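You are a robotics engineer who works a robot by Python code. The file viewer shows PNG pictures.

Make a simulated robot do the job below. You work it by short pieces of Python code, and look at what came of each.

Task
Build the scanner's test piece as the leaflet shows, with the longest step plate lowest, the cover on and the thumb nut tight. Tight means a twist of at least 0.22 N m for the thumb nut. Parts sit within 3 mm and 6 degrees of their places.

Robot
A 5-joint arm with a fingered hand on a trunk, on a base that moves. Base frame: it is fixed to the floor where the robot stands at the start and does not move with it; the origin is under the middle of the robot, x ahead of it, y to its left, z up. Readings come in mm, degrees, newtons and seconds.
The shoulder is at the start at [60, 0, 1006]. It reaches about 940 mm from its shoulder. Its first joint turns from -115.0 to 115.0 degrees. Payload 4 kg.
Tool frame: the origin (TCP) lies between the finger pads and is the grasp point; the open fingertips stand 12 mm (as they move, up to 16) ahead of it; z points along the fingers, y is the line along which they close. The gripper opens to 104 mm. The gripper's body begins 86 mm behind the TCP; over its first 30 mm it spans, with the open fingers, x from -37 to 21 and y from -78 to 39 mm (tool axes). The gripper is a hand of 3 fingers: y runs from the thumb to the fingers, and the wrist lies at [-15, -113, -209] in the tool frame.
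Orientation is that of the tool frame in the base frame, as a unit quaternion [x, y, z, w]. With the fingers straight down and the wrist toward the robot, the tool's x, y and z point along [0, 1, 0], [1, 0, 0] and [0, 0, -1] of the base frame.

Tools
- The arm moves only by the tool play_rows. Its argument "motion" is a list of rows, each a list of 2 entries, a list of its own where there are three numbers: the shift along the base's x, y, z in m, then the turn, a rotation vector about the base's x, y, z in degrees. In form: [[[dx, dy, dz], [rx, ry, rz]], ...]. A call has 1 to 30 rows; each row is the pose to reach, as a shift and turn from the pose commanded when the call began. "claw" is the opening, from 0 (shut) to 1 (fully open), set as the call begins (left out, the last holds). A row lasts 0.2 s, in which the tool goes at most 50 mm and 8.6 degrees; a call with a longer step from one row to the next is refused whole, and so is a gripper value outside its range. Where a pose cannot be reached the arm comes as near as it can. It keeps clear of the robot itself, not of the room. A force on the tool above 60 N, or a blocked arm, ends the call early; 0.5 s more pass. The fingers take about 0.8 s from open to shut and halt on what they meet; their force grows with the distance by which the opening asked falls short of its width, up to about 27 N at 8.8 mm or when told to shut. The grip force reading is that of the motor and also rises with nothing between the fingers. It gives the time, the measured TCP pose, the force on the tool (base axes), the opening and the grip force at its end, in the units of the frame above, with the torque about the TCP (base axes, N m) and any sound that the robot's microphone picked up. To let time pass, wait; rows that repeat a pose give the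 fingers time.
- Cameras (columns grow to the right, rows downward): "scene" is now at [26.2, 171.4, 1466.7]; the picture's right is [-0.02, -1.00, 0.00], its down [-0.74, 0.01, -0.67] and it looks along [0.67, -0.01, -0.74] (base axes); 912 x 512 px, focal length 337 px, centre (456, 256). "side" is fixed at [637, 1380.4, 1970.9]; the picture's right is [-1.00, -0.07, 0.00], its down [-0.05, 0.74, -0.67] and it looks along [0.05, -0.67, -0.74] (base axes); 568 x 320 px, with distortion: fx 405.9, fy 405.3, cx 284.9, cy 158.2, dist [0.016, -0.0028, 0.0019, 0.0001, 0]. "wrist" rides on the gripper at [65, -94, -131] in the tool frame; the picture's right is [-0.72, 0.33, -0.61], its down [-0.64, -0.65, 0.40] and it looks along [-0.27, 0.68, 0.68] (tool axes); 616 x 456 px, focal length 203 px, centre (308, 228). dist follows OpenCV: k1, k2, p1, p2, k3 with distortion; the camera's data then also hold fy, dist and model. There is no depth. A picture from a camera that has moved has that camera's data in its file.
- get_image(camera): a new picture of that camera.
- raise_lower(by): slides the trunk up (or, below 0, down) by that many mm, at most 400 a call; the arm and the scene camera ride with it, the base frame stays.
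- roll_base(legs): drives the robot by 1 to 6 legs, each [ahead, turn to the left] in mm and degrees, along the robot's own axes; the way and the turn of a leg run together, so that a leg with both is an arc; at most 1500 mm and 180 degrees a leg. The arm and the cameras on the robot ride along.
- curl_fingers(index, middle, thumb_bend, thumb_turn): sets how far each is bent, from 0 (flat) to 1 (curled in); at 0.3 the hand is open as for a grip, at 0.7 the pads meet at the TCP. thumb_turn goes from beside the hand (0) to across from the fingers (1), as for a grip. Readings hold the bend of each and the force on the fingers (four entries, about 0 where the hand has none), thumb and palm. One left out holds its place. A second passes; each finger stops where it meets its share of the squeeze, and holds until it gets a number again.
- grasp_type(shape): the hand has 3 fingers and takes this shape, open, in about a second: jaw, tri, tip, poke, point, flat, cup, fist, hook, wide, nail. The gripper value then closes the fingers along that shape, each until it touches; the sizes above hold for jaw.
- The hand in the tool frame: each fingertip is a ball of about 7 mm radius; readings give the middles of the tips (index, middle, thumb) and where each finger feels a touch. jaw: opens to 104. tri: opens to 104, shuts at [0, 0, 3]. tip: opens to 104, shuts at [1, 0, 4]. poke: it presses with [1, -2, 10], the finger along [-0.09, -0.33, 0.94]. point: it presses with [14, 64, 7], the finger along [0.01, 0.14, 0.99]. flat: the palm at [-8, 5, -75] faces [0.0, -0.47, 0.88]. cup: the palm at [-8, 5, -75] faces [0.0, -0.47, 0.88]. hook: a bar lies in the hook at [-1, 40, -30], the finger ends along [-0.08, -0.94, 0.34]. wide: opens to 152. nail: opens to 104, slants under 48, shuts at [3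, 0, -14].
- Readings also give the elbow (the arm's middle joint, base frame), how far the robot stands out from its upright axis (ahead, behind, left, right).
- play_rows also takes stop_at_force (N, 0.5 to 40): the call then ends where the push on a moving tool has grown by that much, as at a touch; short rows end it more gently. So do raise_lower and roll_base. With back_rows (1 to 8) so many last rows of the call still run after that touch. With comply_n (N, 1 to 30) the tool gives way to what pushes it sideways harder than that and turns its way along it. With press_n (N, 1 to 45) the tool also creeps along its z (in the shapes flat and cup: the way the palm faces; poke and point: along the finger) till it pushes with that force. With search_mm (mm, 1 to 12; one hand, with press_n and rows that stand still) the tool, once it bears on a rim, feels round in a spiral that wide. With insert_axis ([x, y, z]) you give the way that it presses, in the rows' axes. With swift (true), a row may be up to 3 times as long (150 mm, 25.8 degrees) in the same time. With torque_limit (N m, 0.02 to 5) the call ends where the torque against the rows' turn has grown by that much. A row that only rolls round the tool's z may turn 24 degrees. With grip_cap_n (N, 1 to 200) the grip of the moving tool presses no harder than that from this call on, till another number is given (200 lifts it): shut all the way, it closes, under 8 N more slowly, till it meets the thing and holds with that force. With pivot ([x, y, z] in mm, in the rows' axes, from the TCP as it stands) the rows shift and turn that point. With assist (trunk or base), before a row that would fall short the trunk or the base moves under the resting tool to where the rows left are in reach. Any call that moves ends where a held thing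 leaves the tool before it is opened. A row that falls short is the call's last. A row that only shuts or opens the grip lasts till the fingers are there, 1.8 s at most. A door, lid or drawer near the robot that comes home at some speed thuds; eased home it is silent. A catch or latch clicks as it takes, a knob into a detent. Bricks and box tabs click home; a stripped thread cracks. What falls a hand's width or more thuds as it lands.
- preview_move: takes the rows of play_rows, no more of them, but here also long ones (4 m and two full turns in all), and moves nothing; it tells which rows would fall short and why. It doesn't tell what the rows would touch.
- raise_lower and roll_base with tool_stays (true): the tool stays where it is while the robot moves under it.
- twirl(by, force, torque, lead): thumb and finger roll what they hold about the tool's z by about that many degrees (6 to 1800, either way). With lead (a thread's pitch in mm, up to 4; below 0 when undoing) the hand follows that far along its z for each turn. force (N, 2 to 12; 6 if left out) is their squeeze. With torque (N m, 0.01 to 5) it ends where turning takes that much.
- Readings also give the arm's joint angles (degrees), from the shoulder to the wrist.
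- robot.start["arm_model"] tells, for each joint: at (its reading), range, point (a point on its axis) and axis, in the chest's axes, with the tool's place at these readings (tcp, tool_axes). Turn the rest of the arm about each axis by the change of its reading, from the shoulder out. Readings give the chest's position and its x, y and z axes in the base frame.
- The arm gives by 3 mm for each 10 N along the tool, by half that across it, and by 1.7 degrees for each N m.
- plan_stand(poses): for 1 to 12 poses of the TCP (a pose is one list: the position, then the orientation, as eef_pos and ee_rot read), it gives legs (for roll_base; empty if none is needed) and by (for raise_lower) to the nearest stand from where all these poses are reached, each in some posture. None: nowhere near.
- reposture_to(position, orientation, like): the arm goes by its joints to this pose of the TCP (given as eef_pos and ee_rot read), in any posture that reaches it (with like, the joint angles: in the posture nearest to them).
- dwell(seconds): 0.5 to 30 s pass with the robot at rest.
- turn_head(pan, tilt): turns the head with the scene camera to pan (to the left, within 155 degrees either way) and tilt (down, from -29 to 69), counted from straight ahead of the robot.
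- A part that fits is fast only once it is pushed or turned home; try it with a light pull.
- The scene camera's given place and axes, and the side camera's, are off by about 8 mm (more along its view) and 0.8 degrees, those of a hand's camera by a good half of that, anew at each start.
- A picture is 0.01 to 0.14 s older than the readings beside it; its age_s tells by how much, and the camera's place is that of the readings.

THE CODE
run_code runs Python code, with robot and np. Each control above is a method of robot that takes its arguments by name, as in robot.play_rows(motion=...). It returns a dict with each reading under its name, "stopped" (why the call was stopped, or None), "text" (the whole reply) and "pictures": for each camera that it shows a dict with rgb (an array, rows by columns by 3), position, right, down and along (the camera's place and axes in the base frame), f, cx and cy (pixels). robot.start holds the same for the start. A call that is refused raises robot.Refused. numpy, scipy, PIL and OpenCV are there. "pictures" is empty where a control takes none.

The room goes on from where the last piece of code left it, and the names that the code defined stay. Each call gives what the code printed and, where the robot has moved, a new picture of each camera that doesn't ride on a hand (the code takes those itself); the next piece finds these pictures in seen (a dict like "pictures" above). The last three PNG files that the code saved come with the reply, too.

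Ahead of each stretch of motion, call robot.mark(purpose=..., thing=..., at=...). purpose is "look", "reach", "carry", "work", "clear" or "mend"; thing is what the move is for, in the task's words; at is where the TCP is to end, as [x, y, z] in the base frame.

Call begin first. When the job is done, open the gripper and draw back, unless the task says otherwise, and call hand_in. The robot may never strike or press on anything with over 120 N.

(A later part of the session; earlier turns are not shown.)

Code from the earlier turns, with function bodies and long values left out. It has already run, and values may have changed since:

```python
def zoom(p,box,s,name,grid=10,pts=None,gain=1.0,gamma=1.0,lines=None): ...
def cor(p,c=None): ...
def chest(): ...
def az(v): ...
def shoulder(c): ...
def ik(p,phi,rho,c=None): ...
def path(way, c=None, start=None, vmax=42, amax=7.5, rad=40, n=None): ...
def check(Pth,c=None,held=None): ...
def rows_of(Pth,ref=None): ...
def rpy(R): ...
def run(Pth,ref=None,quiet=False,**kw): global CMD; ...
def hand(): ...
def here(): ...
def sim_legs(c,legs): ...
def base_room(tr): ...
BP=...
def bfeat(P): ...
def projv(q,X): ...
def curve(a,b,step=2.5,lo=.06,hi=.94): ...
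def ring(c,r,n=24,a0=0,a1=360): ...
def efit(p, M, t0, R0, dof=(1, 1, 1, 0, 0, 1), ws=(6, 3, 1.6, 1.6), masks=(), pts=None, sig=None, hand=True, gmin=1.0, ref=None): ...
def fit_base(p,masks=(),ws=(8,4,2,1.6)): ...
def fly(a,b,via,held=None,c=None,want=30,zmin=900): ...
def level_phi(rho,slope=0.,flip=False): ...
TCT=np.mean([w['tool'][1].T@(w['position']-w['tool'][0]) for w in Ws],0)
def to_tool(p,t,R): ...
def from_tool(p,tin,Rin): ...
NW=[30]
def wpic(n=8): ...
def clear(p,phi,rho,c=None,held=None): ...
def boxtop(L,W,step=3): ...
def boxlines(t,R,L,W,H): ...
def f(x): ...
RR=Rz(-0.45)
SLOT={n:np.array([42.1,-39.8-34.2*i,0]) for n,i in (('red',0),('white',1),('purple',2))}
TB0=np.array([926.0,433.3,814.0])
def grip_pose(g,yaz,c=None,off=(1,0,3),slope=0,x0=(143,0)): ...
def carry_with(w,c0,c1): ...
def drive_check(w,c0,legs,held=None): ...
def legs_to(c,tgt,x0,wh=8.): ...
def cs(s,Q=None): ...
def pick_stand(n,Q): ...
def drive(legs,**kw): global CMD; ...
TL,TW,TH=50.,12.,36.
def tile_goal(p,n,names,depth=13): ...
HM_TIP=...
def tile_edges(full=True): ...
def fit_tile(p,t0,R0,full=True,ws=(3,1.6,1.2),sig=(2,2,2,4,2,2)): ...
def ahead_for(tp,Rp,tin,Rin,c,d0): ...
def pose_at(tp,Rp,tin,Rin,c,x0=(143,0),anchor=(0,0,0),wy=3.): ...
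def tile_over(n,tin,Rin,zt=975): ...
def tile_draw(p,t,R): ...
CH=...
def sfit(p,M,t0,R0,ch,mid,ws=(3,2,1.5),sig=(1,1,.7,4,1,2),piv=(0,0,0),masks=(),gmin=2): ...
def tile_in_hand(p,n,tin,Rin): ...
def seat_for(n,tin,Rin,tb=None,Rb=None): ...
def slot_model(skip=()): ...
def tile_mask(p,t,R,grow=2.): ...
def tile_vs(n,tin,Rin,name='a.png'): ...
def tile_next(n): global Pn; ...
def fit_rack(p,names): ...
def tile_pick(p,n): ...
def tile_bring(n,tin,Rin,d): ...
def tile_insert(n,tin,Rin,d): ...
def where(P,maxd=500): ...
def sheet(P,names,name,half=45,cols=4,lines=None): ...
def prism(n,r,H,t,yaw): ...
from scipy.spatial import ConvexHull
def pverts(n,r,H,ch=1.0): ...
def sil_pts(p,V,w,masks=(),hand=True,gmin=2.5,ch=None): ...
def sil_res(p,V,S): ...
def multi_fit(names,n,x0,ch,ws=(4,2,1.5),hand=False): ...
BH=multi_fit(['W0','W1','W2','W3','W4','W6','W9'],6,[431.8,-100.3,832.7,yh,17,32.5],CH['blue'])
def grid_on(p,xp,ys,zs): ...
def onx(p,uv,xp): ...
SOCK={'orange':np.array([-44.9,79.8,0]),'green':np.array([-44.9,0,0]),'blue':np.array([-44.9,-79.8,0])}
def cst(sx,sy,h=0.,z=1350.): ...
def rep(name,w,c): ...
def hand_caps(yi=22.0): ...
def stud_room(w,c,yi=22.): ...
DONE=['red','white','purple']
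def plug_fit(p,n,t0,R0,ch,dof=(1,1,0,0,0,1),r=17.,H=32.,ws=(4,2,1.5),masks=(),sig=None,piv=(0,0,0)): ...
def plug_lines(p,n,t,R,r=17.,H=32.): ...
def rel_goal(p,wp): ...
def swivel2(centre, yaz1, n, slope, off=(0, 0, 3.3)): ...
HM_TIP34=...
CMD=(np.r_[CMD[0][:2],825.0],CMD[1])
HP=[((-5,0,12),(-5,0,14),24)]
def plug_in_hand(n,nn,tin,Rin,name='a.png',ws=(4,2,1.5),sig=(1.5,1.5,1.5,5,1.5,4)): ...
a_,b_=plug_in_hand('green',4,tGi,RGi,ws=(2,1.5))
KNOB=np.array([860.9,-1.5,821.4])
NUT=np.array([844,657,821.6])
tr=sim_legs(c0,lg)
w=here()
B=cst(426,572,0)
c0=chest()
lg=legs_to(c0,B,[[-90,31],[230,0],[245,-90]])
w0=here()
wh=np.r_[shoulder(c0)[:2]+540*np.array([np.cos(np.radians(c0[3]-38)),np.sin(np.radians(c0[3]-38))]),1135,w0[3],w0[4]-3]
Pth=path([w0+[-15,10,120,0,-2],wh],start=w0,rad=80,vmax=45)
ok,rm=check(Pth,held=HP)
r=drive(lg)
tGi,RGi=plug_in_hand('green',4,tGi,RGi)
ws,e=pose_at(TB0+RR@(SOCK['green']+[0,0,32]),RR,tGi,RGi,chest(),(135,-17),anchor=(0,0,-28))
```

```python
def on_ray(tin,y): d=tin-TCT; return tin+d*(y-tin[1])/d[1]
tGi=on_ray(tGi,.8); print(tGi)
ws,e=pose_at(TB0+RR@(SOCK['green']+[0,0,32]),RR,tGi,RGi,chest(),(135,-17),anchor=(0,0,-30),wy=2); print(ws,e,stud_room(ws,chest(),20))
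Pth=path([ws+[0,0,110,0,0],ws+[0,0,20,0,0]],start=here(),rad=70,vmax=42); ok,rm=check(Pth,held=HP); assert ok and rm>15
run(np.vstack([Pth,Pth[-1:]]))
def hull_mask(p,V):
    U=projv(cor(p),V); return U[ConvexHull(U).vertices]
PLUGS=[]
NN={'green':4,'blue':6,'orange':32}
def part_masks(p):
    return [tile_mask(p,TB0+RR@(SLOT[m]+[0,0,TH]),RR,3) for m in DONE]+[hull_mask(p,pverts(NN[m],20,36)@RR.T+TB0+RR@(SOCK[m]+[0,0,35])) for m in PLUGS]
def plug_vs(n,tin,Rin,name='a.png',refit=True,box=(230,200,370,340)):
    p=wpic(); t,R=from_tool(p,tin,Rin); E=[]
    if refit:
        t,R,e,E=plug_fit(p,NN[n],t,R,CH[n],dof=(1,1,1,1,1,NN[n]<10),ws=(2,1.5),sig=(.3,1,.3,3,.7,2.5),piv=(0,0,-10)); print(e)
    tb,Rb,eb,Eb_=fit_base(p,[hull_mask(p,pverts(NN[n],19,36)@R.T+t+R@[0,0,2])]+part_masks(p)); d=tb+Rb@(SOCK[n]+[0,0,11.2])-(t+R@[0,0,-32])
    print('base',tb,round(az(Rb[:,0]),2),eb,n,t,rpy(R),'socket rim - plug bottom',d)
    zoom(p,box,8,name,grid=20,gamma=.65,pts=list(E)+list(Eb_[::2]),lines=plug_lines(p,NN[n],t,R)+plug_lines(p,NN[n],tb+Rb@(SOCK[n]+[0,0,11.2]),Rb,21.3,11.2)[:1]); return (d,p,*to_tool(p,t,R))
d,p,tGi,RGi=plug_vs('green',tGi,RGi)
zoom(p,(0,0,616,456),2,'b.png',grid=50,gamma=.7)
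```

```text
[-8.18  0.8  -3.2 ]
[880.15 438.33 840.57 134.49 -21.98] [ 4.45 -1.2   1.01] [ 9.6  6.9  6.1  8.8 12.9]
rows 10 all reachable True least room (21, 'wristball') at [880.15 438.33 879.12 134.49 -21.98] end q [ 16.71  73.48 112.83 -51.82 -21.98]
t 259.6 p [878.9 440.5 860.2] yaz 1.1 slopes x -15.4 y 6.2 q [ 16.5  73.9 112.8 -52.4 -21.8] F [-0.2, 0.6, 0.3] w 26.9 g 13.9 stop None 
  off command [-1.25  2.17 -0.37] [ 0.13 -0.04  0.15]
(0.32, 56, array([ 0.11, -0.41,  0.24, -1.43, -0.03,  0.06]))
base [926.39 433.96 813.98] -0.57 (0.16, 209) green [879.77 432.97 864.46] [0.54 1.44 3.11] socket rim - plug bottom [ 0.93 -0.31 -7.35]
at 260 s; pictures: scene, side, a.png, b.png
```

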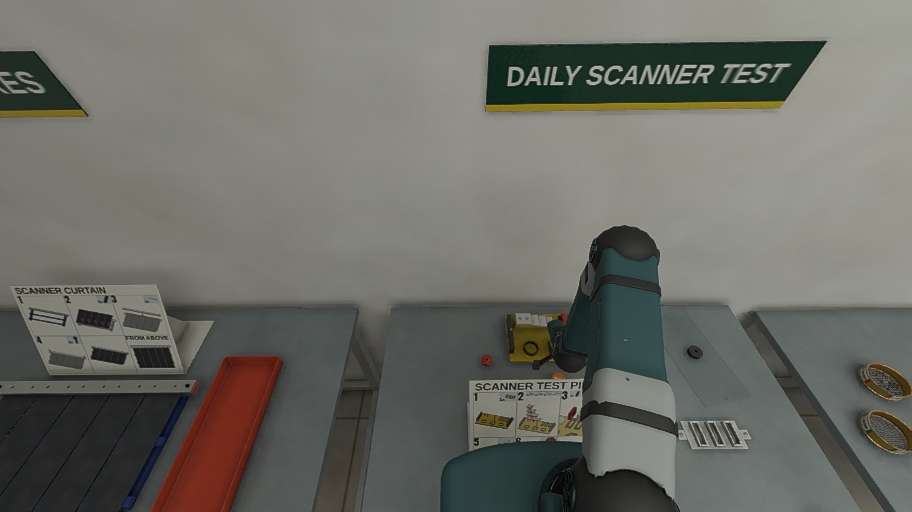

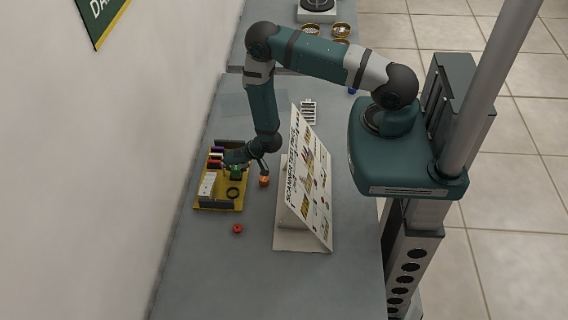

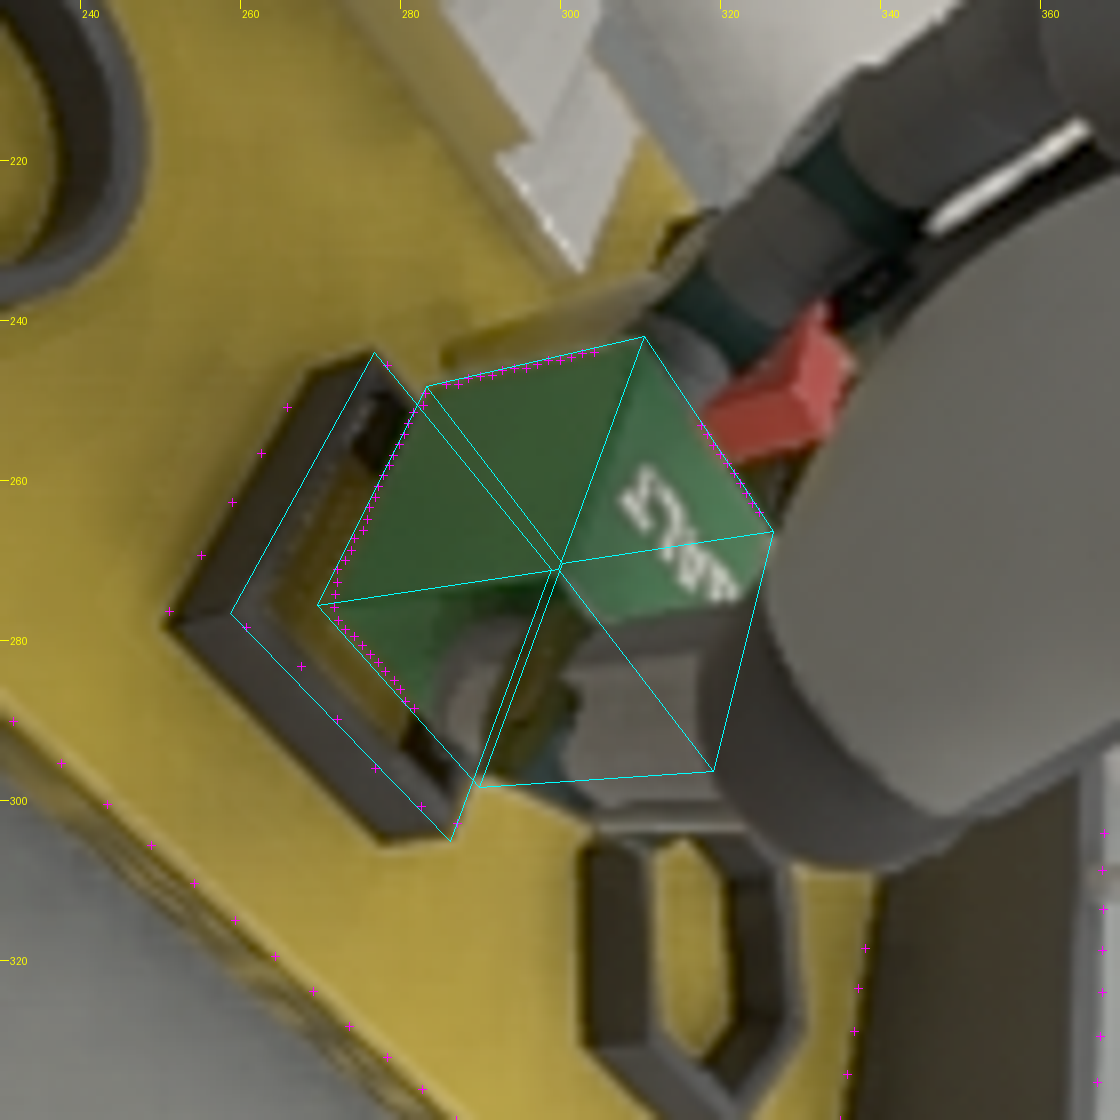

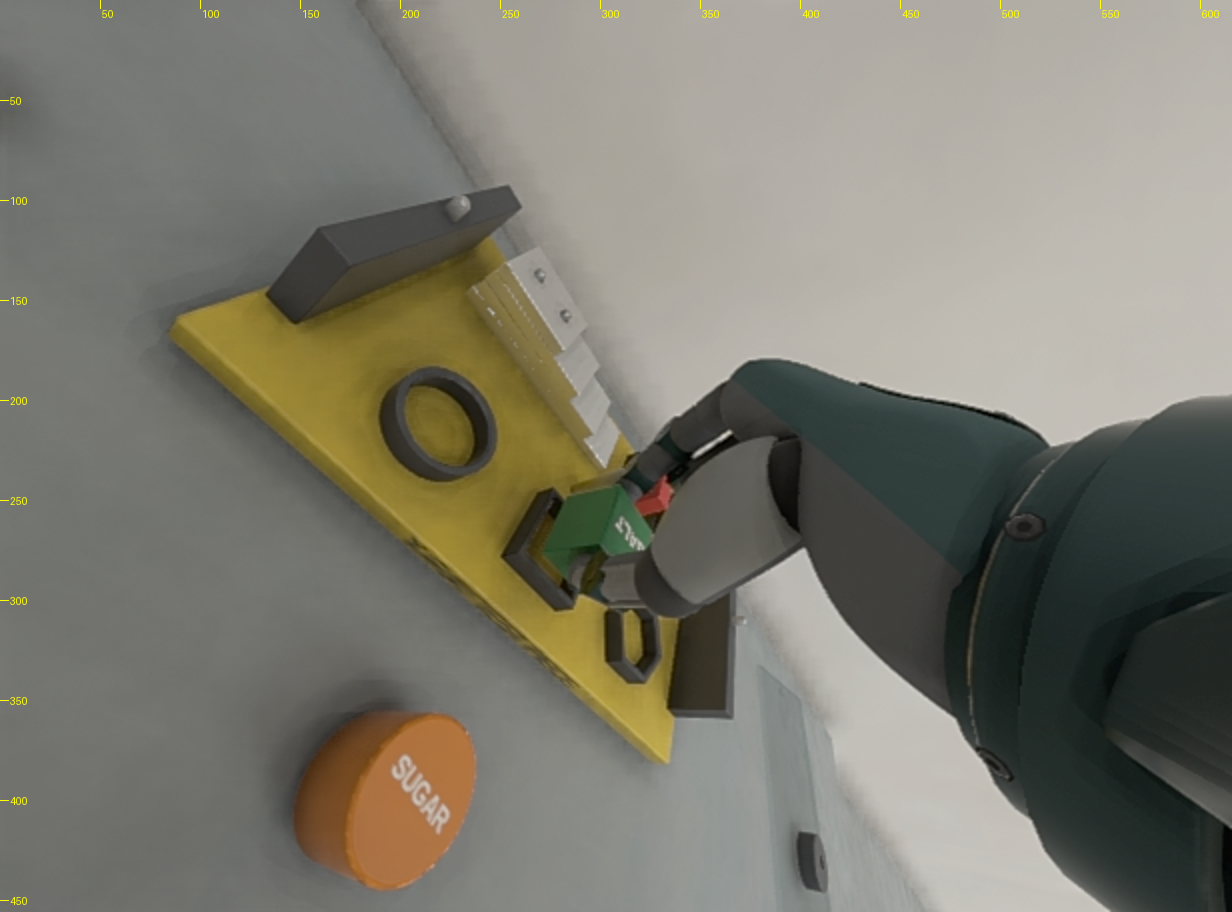

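```python
POR=p
w0=here(); robot.mark(purpose='work',thing='green plug',at=[float(w0[0]+1),float(w0[1]),float(w0[2]-18.5)])
r=run([w0+[.9,0,-z,0,0] for z in (2.5,5.5,8,10.5,13.5,16.5,18.5,19.7)],stop_at_force=7); hand()
d,p,tGi,RGi=plug_vs('green',tGi,RGi,refit=False)
```

```text
t 261.6 p [880.7 438.7 841.6] yaz 0.9 slopes x -15.3 y 6.2 q [ 16.6  76.9 109.9 -52.6 -21.8] F [0.9, 2.7, 0.8] w 27.5 g 14.4 stop None 
  off command [-0.35  0.37  0.73] [ 0.14 -0.06  0.01]
  shape tip bend [0.6, 1.0, 0.58, 1.0] ff [13.8, 0.0, 0.1, 0.0, 13.4, 0.0] tips [[1.3, 19.2, 3.1], [-9.0, -2.3, -59.0], [1.3, -22.8, 3.2]] ['touch: [[0.9, 16.1, 3.7], -, [0.2, -17.3, 2.9]]']
base [925.03 432.91 814.87] -0.5 (0.2, 200) green [879.99 431.27 847.38] [0.5  1.39 3.05] socket rim - plug bottom [-0.62  0.32 10.64]
at 262 s; pictures: scene, side, a.png
```

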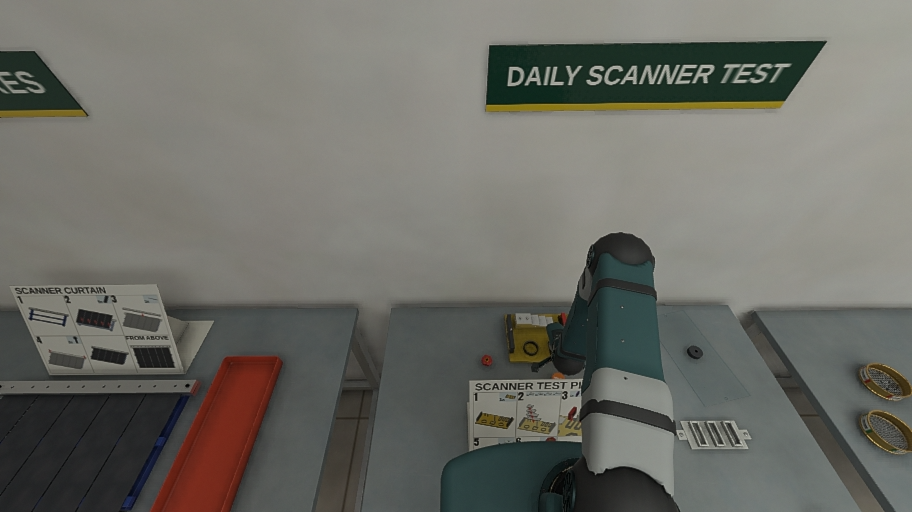

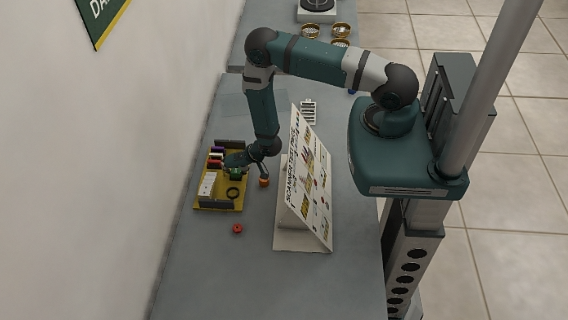

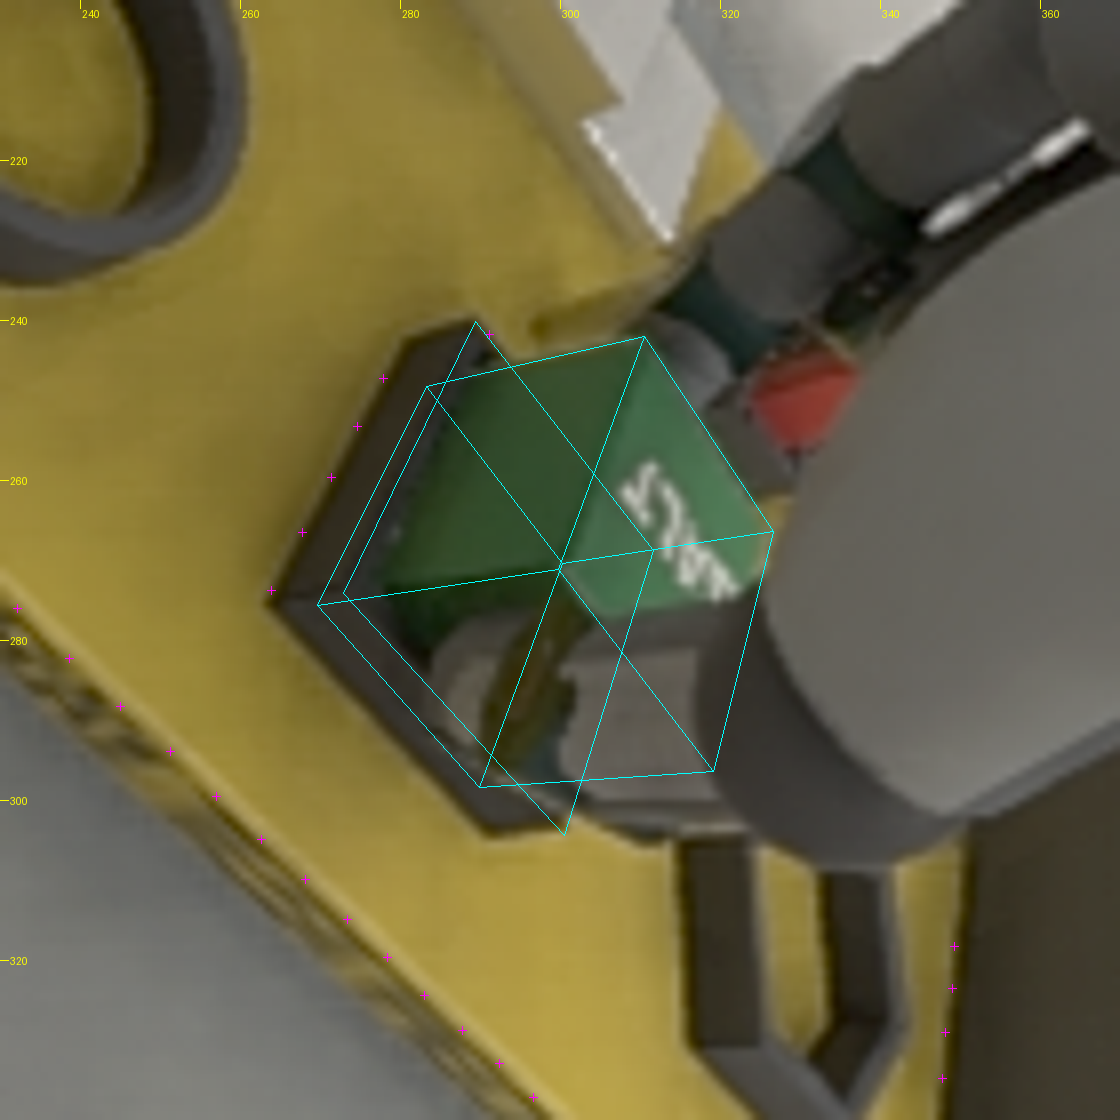

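```python
t,R,e,E=plug_fit(POR,32,np.array([775.7,450.5,832.]),np.eye(3),CH['orange'],dof=(1,1,0,0,0,0),ws=(10,5,2,1.5)); print(t,e)
t2,R,e,E=plug_fit(POR,32,t,np.eye(3),CH['orange'],dof=(1,1,1,0,0,0),ws=(3,2,1.5)); print(t2,e)
zoom(POR,(130,335,260,456),7,'a.png',grid=20,gamma=.7,pts=E,lines=plug_lines(POR,32,t,R))
OR=t.copy()
def flip_pose(g,rho=-170,off=(0,0,3.3),c=None):
    ph=level_phi(rho,0,True); p=np.array(g,float)
    for _ in range(3): p=np.array(g)-ik(p,ph,rho,c)[1]@np.array(off,float)
    return np.r_[p,ph,rho]
wO=flip_pose(OR-[0,0,9.5]); rep('orange',wO,chest()); wOs=flip_pose(TB0+RR@SOCK['orange']+[0,0,22.5]); rep('circle',wOs,chest())
w0=here(); wa=w0+[-3,10,62,0,0]; wb=wO+[0,0,55,0,0]
way=fly(wa,wb,[(865,465,915),(820,460,910)],want=35,zmin=905); print(np.round(way))
Pth=path([w0+[0,4,16,0,0],wa]+way+[wO+[0,0,28,0,0]],start=w0+[0,0,1,0,0],rad=[8,30,60,60,20],vmax=40,amax=7.8); check(Pth); print([stud_room(w,chest(),28).min() for w in Pth[:12]]); print(Pth.round())
```

```text
[776.41 451.08 832.  ] (0.67, 139, array([0.71, 0.58]))
[777.02 457.38 842.42] (0.28, 173, array([ 0.61,  6.31, 10.42]))
   orange [ 776.5  451.4  825.8  217.4 -170. ] al -15.9 lean 6.1 (-1, 'fing', True) [  16.   82.   79.   56. -170.]
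   circle [ 881.8  513.8  839.8  217.4 -170. ] al -4.8 lean 6.1 (27, 'wristball_wall', True) [   5.   90.   54.   73. -170.]
[[ 854.  450.  905.  162.  -71.]
 [ 843.  451.  905.  190. -121.]
 [ 777.  451.  881.  217. -170.]]
rows 25 all reachable True least room (8, 'fing') at [ 776.55  451.39  853.78  217.42 -170.  ] end q [  16.03   77.83   83.34   56.26 -170.  ]
[np.float64(5.8), np.float64(12.0), np.float64(19.9), np.float64(23.6), np.float64(27.9), np.float64(32.8), np.float64(38.2), np.float64(43.8), np.float64(49.4), np.float64(54.8), np.float64(60.0), np.float64(64.8)]
[[ 881.  443.  859.  134.  -22.]
 [ 878.  447.  893.  135.  -23.]
 [ 875.  449.  903.  138.  -29.]
 [ 871.  449.  903.  142.  -36.]
 [ 868.  449.  904.  146.  -42.]
 [ 865.  449.  904.  149.  -48.]
 [ 862.  450.  904.  153.  -55.]
 [ 859.  450.  905.  157.  -61.]
 [ 856.  450.  905.  160.  -68.]
 [ 854.  450.  905.  164.  -74.]
 [ 852.  450.  905.  168.  -81.]
 [ 850.  450.  905.  171.  -87.]
 [ 849.  450.  905.  175.  -94.]
 [ 847.  450.  905.  179. -101.]
 [ 846.  451.  905.  182. -107.]
 [ 843.  451.  904.  186. -114.]
 [ 839.  451.  903.  190. -121.]
 [ 832.  451.  901.  194. -128.]
 [ 823.  451.  898.  198. -135.]
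 [ 814.  451.  894.  202. -142.]
 [ 804.  451.  891.  206. -149.]
 [ 794.  451.  887.  210. -157.]
 [ 785.  451.  884.  214. -164.]
 [ 777.  451.  872.  217. -170.]
 [ 777.  451.  854.  217. -170.]]
at 262 s; pictures: a.png
```

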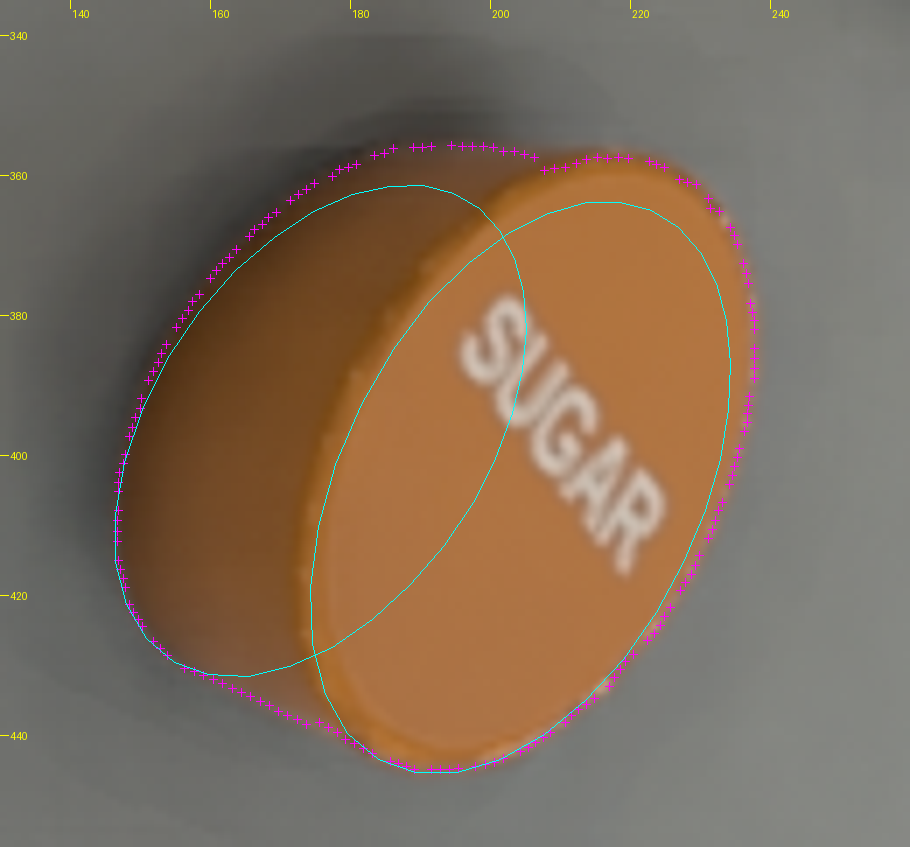

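```python
nm=['W%d'%(NW[0]-1),'W%d'%NW[0]]
OC=multi_fit(nm+['W10'],32,[777,451,832,0,18.3,32],CH['orange'],ws=(6,3,2,1.5))
q=cor(POR); tb,Rb,_,_=fit_base(POR,part_masks(POR))
for r_ in (21.3,22.3,23.3):
    t,R,e,E=efit(POR,ring((0,0,0),r_,50,-60,80),tb+Rb@(SOCK['orange']+[0,0,11.2]),Rb,dof=(1,1,0,0,0,0),ws=(2,1.5),sig=(.3,.3,1,1,1,1)); print(r_,Rb.T@(t-tb),e)
zoom(POR,(180,175,260,250),12,'a.png',grid=20,gamma=.55,lines=[projv(q,l) for r_ in (19,23) for l in prism(40,r_,11.2,tb+Rb@(SOCK['orange']+[0,0,11.2]),0)])
```

```text
[776.02 462.28 845.64   0.83  16.16  27.77] 0.11
21.3 [-43.74  77.55  11.2 ] (0.65, 50)
22.3 [-42.95  80.63  11.2 ] (0.16, 50)
23.3 [-44.07  80.38  11.2 ] (0.06, 50)
at 262 s; pictures: a.png
```

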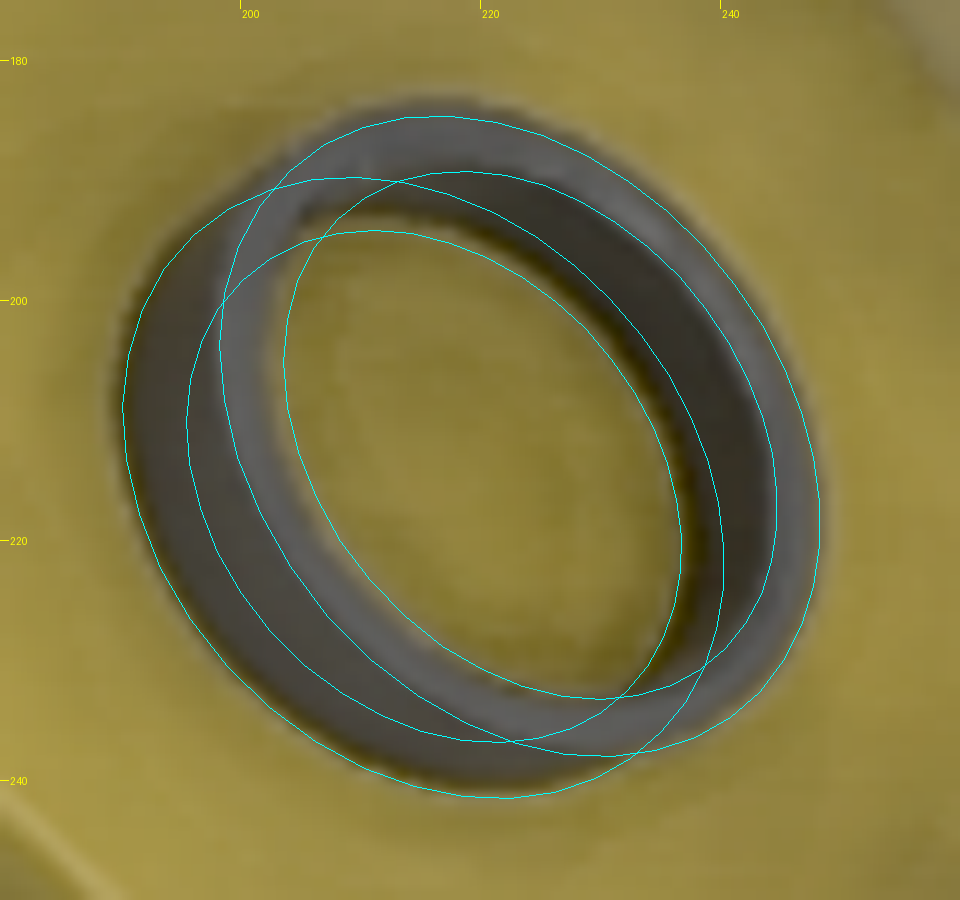

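```python
for r_ in (18.5,19,19.5):
    t,R,e,E=plug_fit(POR,32,np.array([776,451,832.]),np.eye(3),CH['orange'],dof=(1,1,0,0,0,0),ws=(6,3,2,1.5),r=r_); print(r_,t,e)
RAD={'green':17.,'blue':17.,'orange':19.}
t,R,e,E=plug_fit(POR,32,np.array([776,451,832.]),np.eye(3),CH['orange'],dof=(1,1,0,0,0,0),ws=(6,3,2,1.5),r=19); OR=t.copy()
SOCK['orange']=np.array([-44.7,80.0,0])
wO=flip_pose(OR-[0,0,9.5]); w0=here()
robot.mark(purpose='clear',thing='green plug',at=[float(w0[0]-3),float(w0[1]+10),float(w0[2]+62)])
run([w0+[0,dy,dz,0,0] for dy,dz in ((.3,0),(.6,.5),(1,1.5))],claw=43/104); hand()
Pth=path([w0+[0,5,16,0,0],w0+[-3,10,64,0,0]]+[np.r_[854,450,912,162,-71],np.r_[838,451,910,190,-121],wO+[0,0,58,0,0],wO+[0,0,28,0,0]],start=here(),rad=[8,30,60,60,20],vmax=40,amax=7.9); ok,rm=check(Pth); assert ok and rm>5
print(robot.preview_move(motion=rows_of(Pth,CMD))['text'][:300])
run(Pth[:2]); PLUGS=['green']
robot.mark(purpose='reach',thing='orange plug',at=[float(v) for v in wO[:3]])
run(np.vstack([Pth[2:],Pth[-1:]]),claw=56/104); hand()
HMASK=HM_TIP
p=wpic(); t,R,e,E=plug_fit(p,32,OR,np.eye(3),CH['orange'],dof=(1,1,0,0,0,0),ws=(6,3,2,1.5),r=19); print(t,e)
zoom(p,(100,150,450,456),3.5,'a.png',grid=20,gamma=.7,lines=plug_lines(p,32,t,R,19),pts=E)
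```

```text
18.5 [778.02 450.79 832.  ] (0.39, 172, array([ 2.02, -0.21]))
19 [778.38 450.56 832.  ] (0.2, 173, array([ 2.38, -0.44]))
19.5 [778.94 450.48 832.  ] (0.54, 178, array([ 2.94, -0.52]))
t 263.0 p [879.8 440.  841.3] yaz 1.0 slopes x -15.4 y 6.4 q [ 16.5  76.9 110.  -52.6 -21.7] F [0.2, -0.5, 0.9] w 42.8 g 0.0 stop None 
  off command [-1.25  0.67 -1.07] [ 0.06 -0.3  -0.11]
  shape tip bend [0.53, 0.93, 0.53, 1.0] ff [0.0, 0.1, 0.0, 0.1, 0.0, 0.0] tips [[-0.3, 28.9, 3.3], [-9.0, -3.4, -48.1], [0.1, -30.2, 3.8]] []
rows 25 all reachable True least room (10, 'fing') at [ 778.52  450.88  853.78  217.42 -170.  ] end q [  15.96   77.97   82.86   56.59 -170.  ]
every row is in reach
fingertips at the last pose, as now bent (base frame): [[750.0, 463.0, 849.0], [786.0, 462.0, 900.0], [804.0, 439.0, 850.0]]
t 264.0 p [876.8 446.4 893.2] yaz 2.4 slopes x -15.7 y 5.9 q [ 15.6  68.  117.9 -51.3 -22.4] F [1.1, 0.0, -0.2] w 42.8 g 0.1 stop None 
  off command [-1.75 -0.68  0.48] [ 0.1  -0.17  0.04]
t 269.1 p [777.4 450.5 853.5] yaz 156.1 slopes x 6.1 y 0.1 q [  15.9   78.1   83.    56.4 -170. ] F [0.4, -0.5, 0.2] w 53.6 g 0.1 stop None 
  off command [-1.12 -0.38 -0.28] [ 0.04  0.12 -0.06]
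  shape tip bend [0.48, 0.93, 0.51, 1.0] ff [0.0, 0.0, 0.0, 0.0, 0.0, 0.0] tips [[0.2, 33.9, 4.4], [-9.0, -3.4, -48.1], [0.0, -35.2, 3.6]] []
[776.21 452.12 832.  ] (0.09, 36, array([-2.17,  1.56]))
at 269 s; pictures: scene, side, a.png
```

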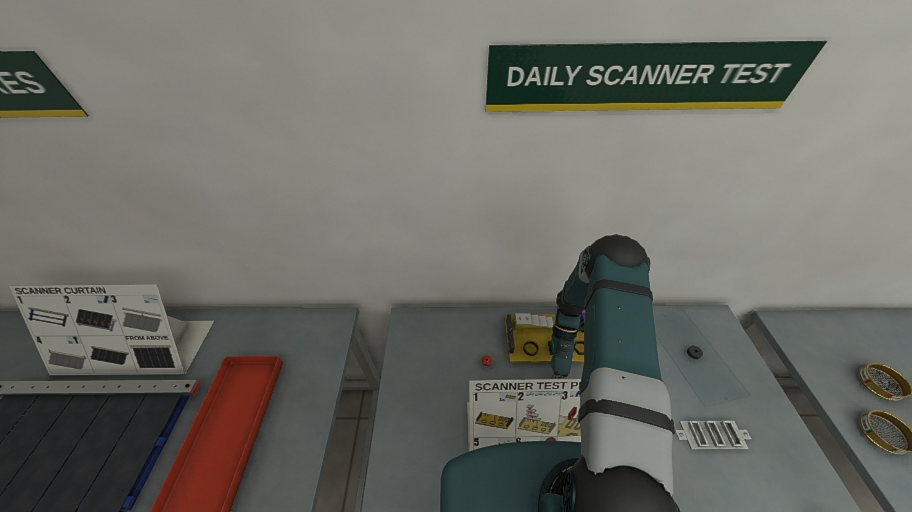

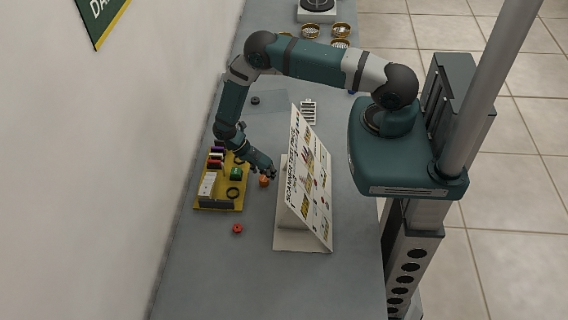

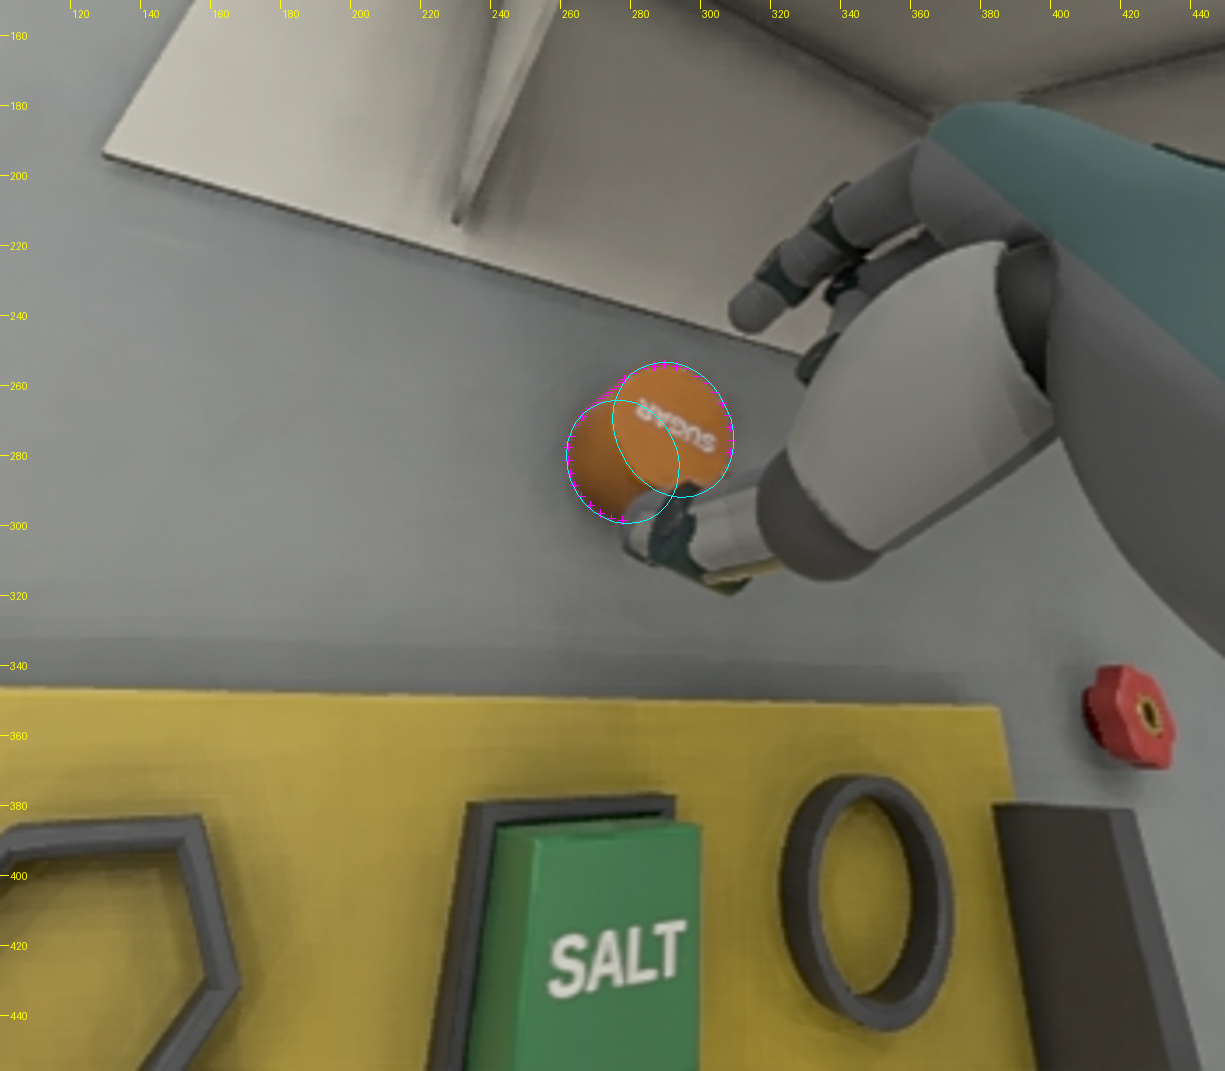

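```python
PN2=p; tO=t.copy()
wO=rel_goal(p,flip_pose(tO-[0,0,9.5],off=(.2,-.6,3.5))); print(wO)
run(path([wO+[0,0,15,0,0],wO],start=here(),vmax=16,rad=8))
run([wO]*2,claw=0,grip_cap_n=13); hand(); HMASK=HM_TIP34
p=wpic(); t,R,e,E=plug_fit(p,32,tO,np.eye(3),CH['orange'],dof=(1,1,1,0,0,0),ws=(4,2,1.5),r=19,sig=(9,9,.7,1,1,1)); print(t,e,to_tool(p,t,R)[0])
zoom(p,(240,210,360,330),8,'a.png',grid=20,gamma=.7,lines=plug_lines(p,32,t,R,19),pts=E); tOi,ROi=to_tool(p,t,R)
```

```text
[ 777.54  451.65  825.62  217.42 -170.  ]
t 270.3 p [776.8 452.  825.3] yaz 156.3 slopes x 6.1 y 0.0 q [  15.7   82.6   79.    55.9 -169.8] F [0.0, 0.8, -0.3] w 53.6 g 0.1 stop None 
  off command [-0.74  0.35 -0.32] [-0.06  0.06  0.02]
t 272.2 p [777.  452.  825.2] yaz 156.3 slopes x 6.1 y 0.0 q [  15.7   82.6   79.    55.9 -169.8] F [-0.5, -0.5, -0.6] w 30.4 g 13.4 stop None 
  off command [-0.54  0.35 -0.42] [-0.06  0.06  0.02]
  shape tip bend [0.59, 0.98, 0.57, 1.0] ff [12.6, 0.0, 0.1, 0.0, 12.8, 0.1] tips [[-0.1, 21.1, 4.1], [-9.2, -3.2, -54.1], [0.2, -26.4, 3.0]] ['touch: [[-0.2, 16.9, 3.6], -, [0.0, -20.6, 2.8]]']
[775.71 451.13 831.83] (0.11, 30, array([-0.5 , -0.99, -0.17])) [ 1.64 -0.46 -6.4 ]
at 272 s; pictures: scene, side, a.png
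```

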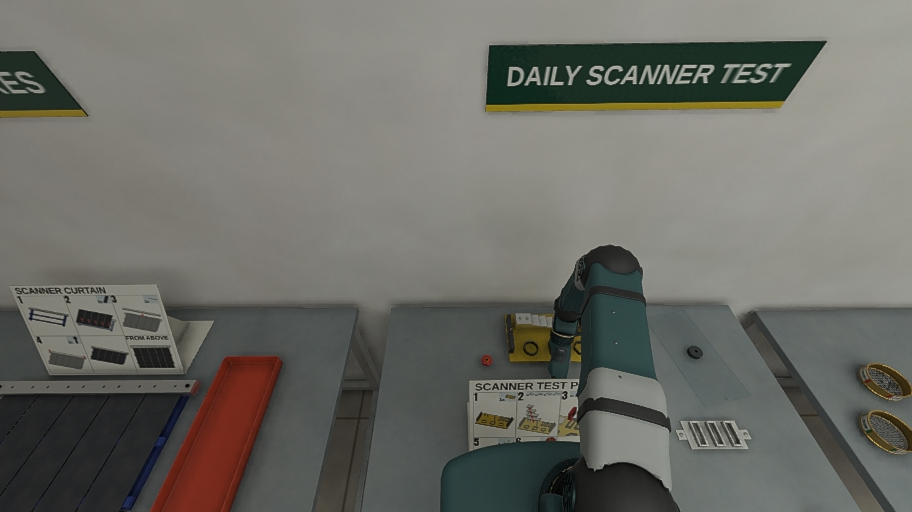

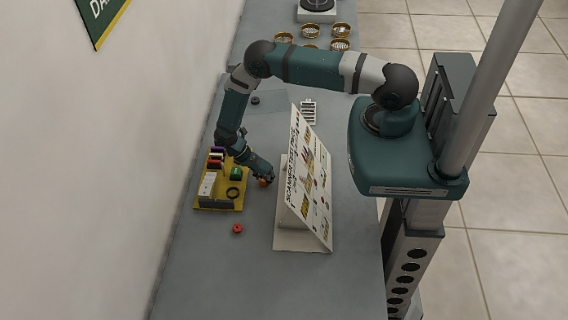

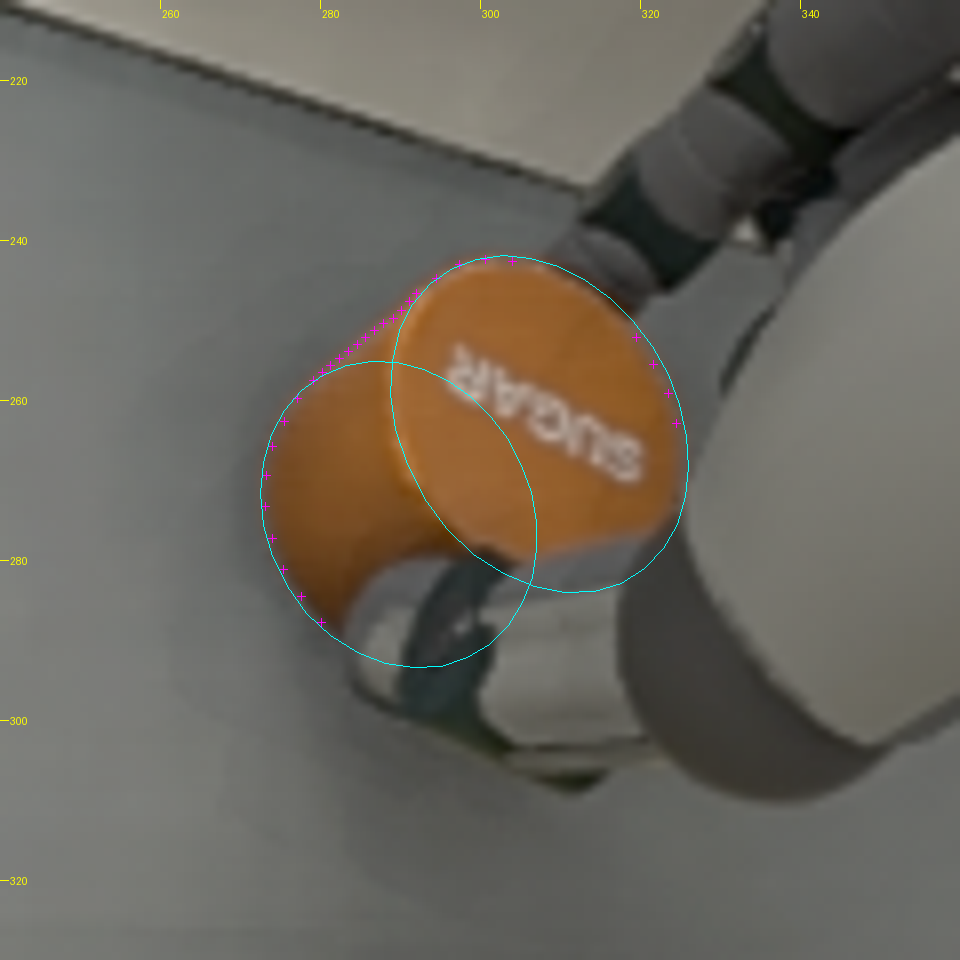

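```python
def part_masks(p):
    return [tile_mask(p,TB0+RR@(SLOT[m]+[0,0,TH]),RR,3) for m in DONE]+[hull_mask(p,pverts(NN[m],RAD[m]+3,36)@RR.T+TB0+RR@(SOCK[m]+[0,0,35])) for m in PLUGS]
RIM={'green':21.3,'blue':21.3,'orange':23.6}
def base_edges():
    F=bfeat(BP); S=[('wLFO','wLBO'),('wLBO','wLBI'),('wLFO','wLFI'),('wLFI','wLBI'),('wRFI','wRBI'),('wRFO','wRBO'),('wLFI0','wLBI0'),('wRFI0','wRBI0'),('FL','FR')]
    return np.vstack([curve(F[a],F[b],4) for a,b in S])
def plug_vs(n,tin,Rin,name='a.png',refit=True,box=(230,200,370,340)):
    p=wpic(); t,R=from_tool(p,tin,Rin); E=[]
    if refit:
        t,R,e,E=plug_fit(p,NN[n],t,R,CH[n],dof=(1,1,1,1,1,NN[n]<10),ws=(2,1.5),sig=(.5,.5,.3,2,2,2.5),piv=(0,0,-10),r=RAD[n]); print(e)
    tb,Rb,eb,Eb_=fit_base(p,[hull_mask(p,pverts(NN[n],RAD[n]+2,36)@R.T+t+R@[0,0,2])]+part_masks(p)); d=tb+Rb@(SOCK[n]+[0,0,11.2])-(t+R@[0,0,-32])
    print('base',tb,round(az(Rb[:,0]),2),eb,n,t,rpy(R),'socket rim - plug bottom',d)
    zoom(p,box,8,name,grid=20,gamma=.65,pts=list(E)+list(Eb_[::2]),lines=plug_lines(p,NN[n],t,R,RAD[n])+plug_lines(p,NN[n],tb+Rb@(SOCK[n]+[0,0,11.2]),Rb,RIM[n],11.2)[:2]); return (d,p,*to_tool(p,t,R))
w0=here(); ws=w0.copy(); ws[:3]=TB0+RR@(SOCK['orange']+[0,0,32])-ik(np.array([881,513,840.]),*w0[3:])[1]@tOi; print(ws)
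Pth=np.vstack([[w0+[0,0,4,0,0]],path([w0+[5,3,58,0,0],ws+[0,0,48,0,0],ws+[0,0,19,0,0]],start=w0+[0,0,4,0,0],rad=30,vmax=32)]); check(Pth)
robot.mark(purpose='carry',thing='orange plug',at=[float(v) for v in ws[:3]])
run(np.vstack([Pth,Pth[-1:]])); hand()
d,p,tOi,ROi=plug_vs('orange',tOi,ROi); zoom(p,(0,0,616,456),2,'b.png',grid=50,gamma=.7)
```

```text
[ 881.69  514.68  839.46  217.42 -170.  ]
rows 9 all reachable True least room (1, 'fing') at [ 777.54  451.65  829.62  217.42 -170.  ] end q [   4.8    86.63   57.74   73.05 -170.  ]
t 274.5 p [880.2 515.  856.6] yaz 167.4 slopes x 6.2 y -0.0 q [   4.6   86.6   58.2   72.5 -169.8] F [-0.2, -0.3, -0.7] w 30.4 g 12.8 stop None 
  off command [-1.49  0.32 -1.86] [-0.14 -0.    0.03]
  shape tip bend [0.59, 1.0, 0.57, 1.0] ff [12.2, 0.0, 0.0, 0.0, 12.2, 0.0] tips [[-0.1, 21.1, 4.1], [-9.2, -2.4, -57.5], [0.2, -26.4, 3.0]] ['touch: [[-0.1, 17.1, 4.8], -, [-0.3, -21.4, 3.1]]']
(0.11, 30, array([ 0.21, -0.12, -0.08, -0.83, -0.5 ]))
base [924.05 436.49 813.57] -0.44 (0.1, 104) orange [879.38 515.9  864.34] [10.9   0.62 -0.8 ] socket rim - plug bottom [ 0.16  1.31 -7.58]
at 275 s; pictures: scene, side, a.png, b.png
```

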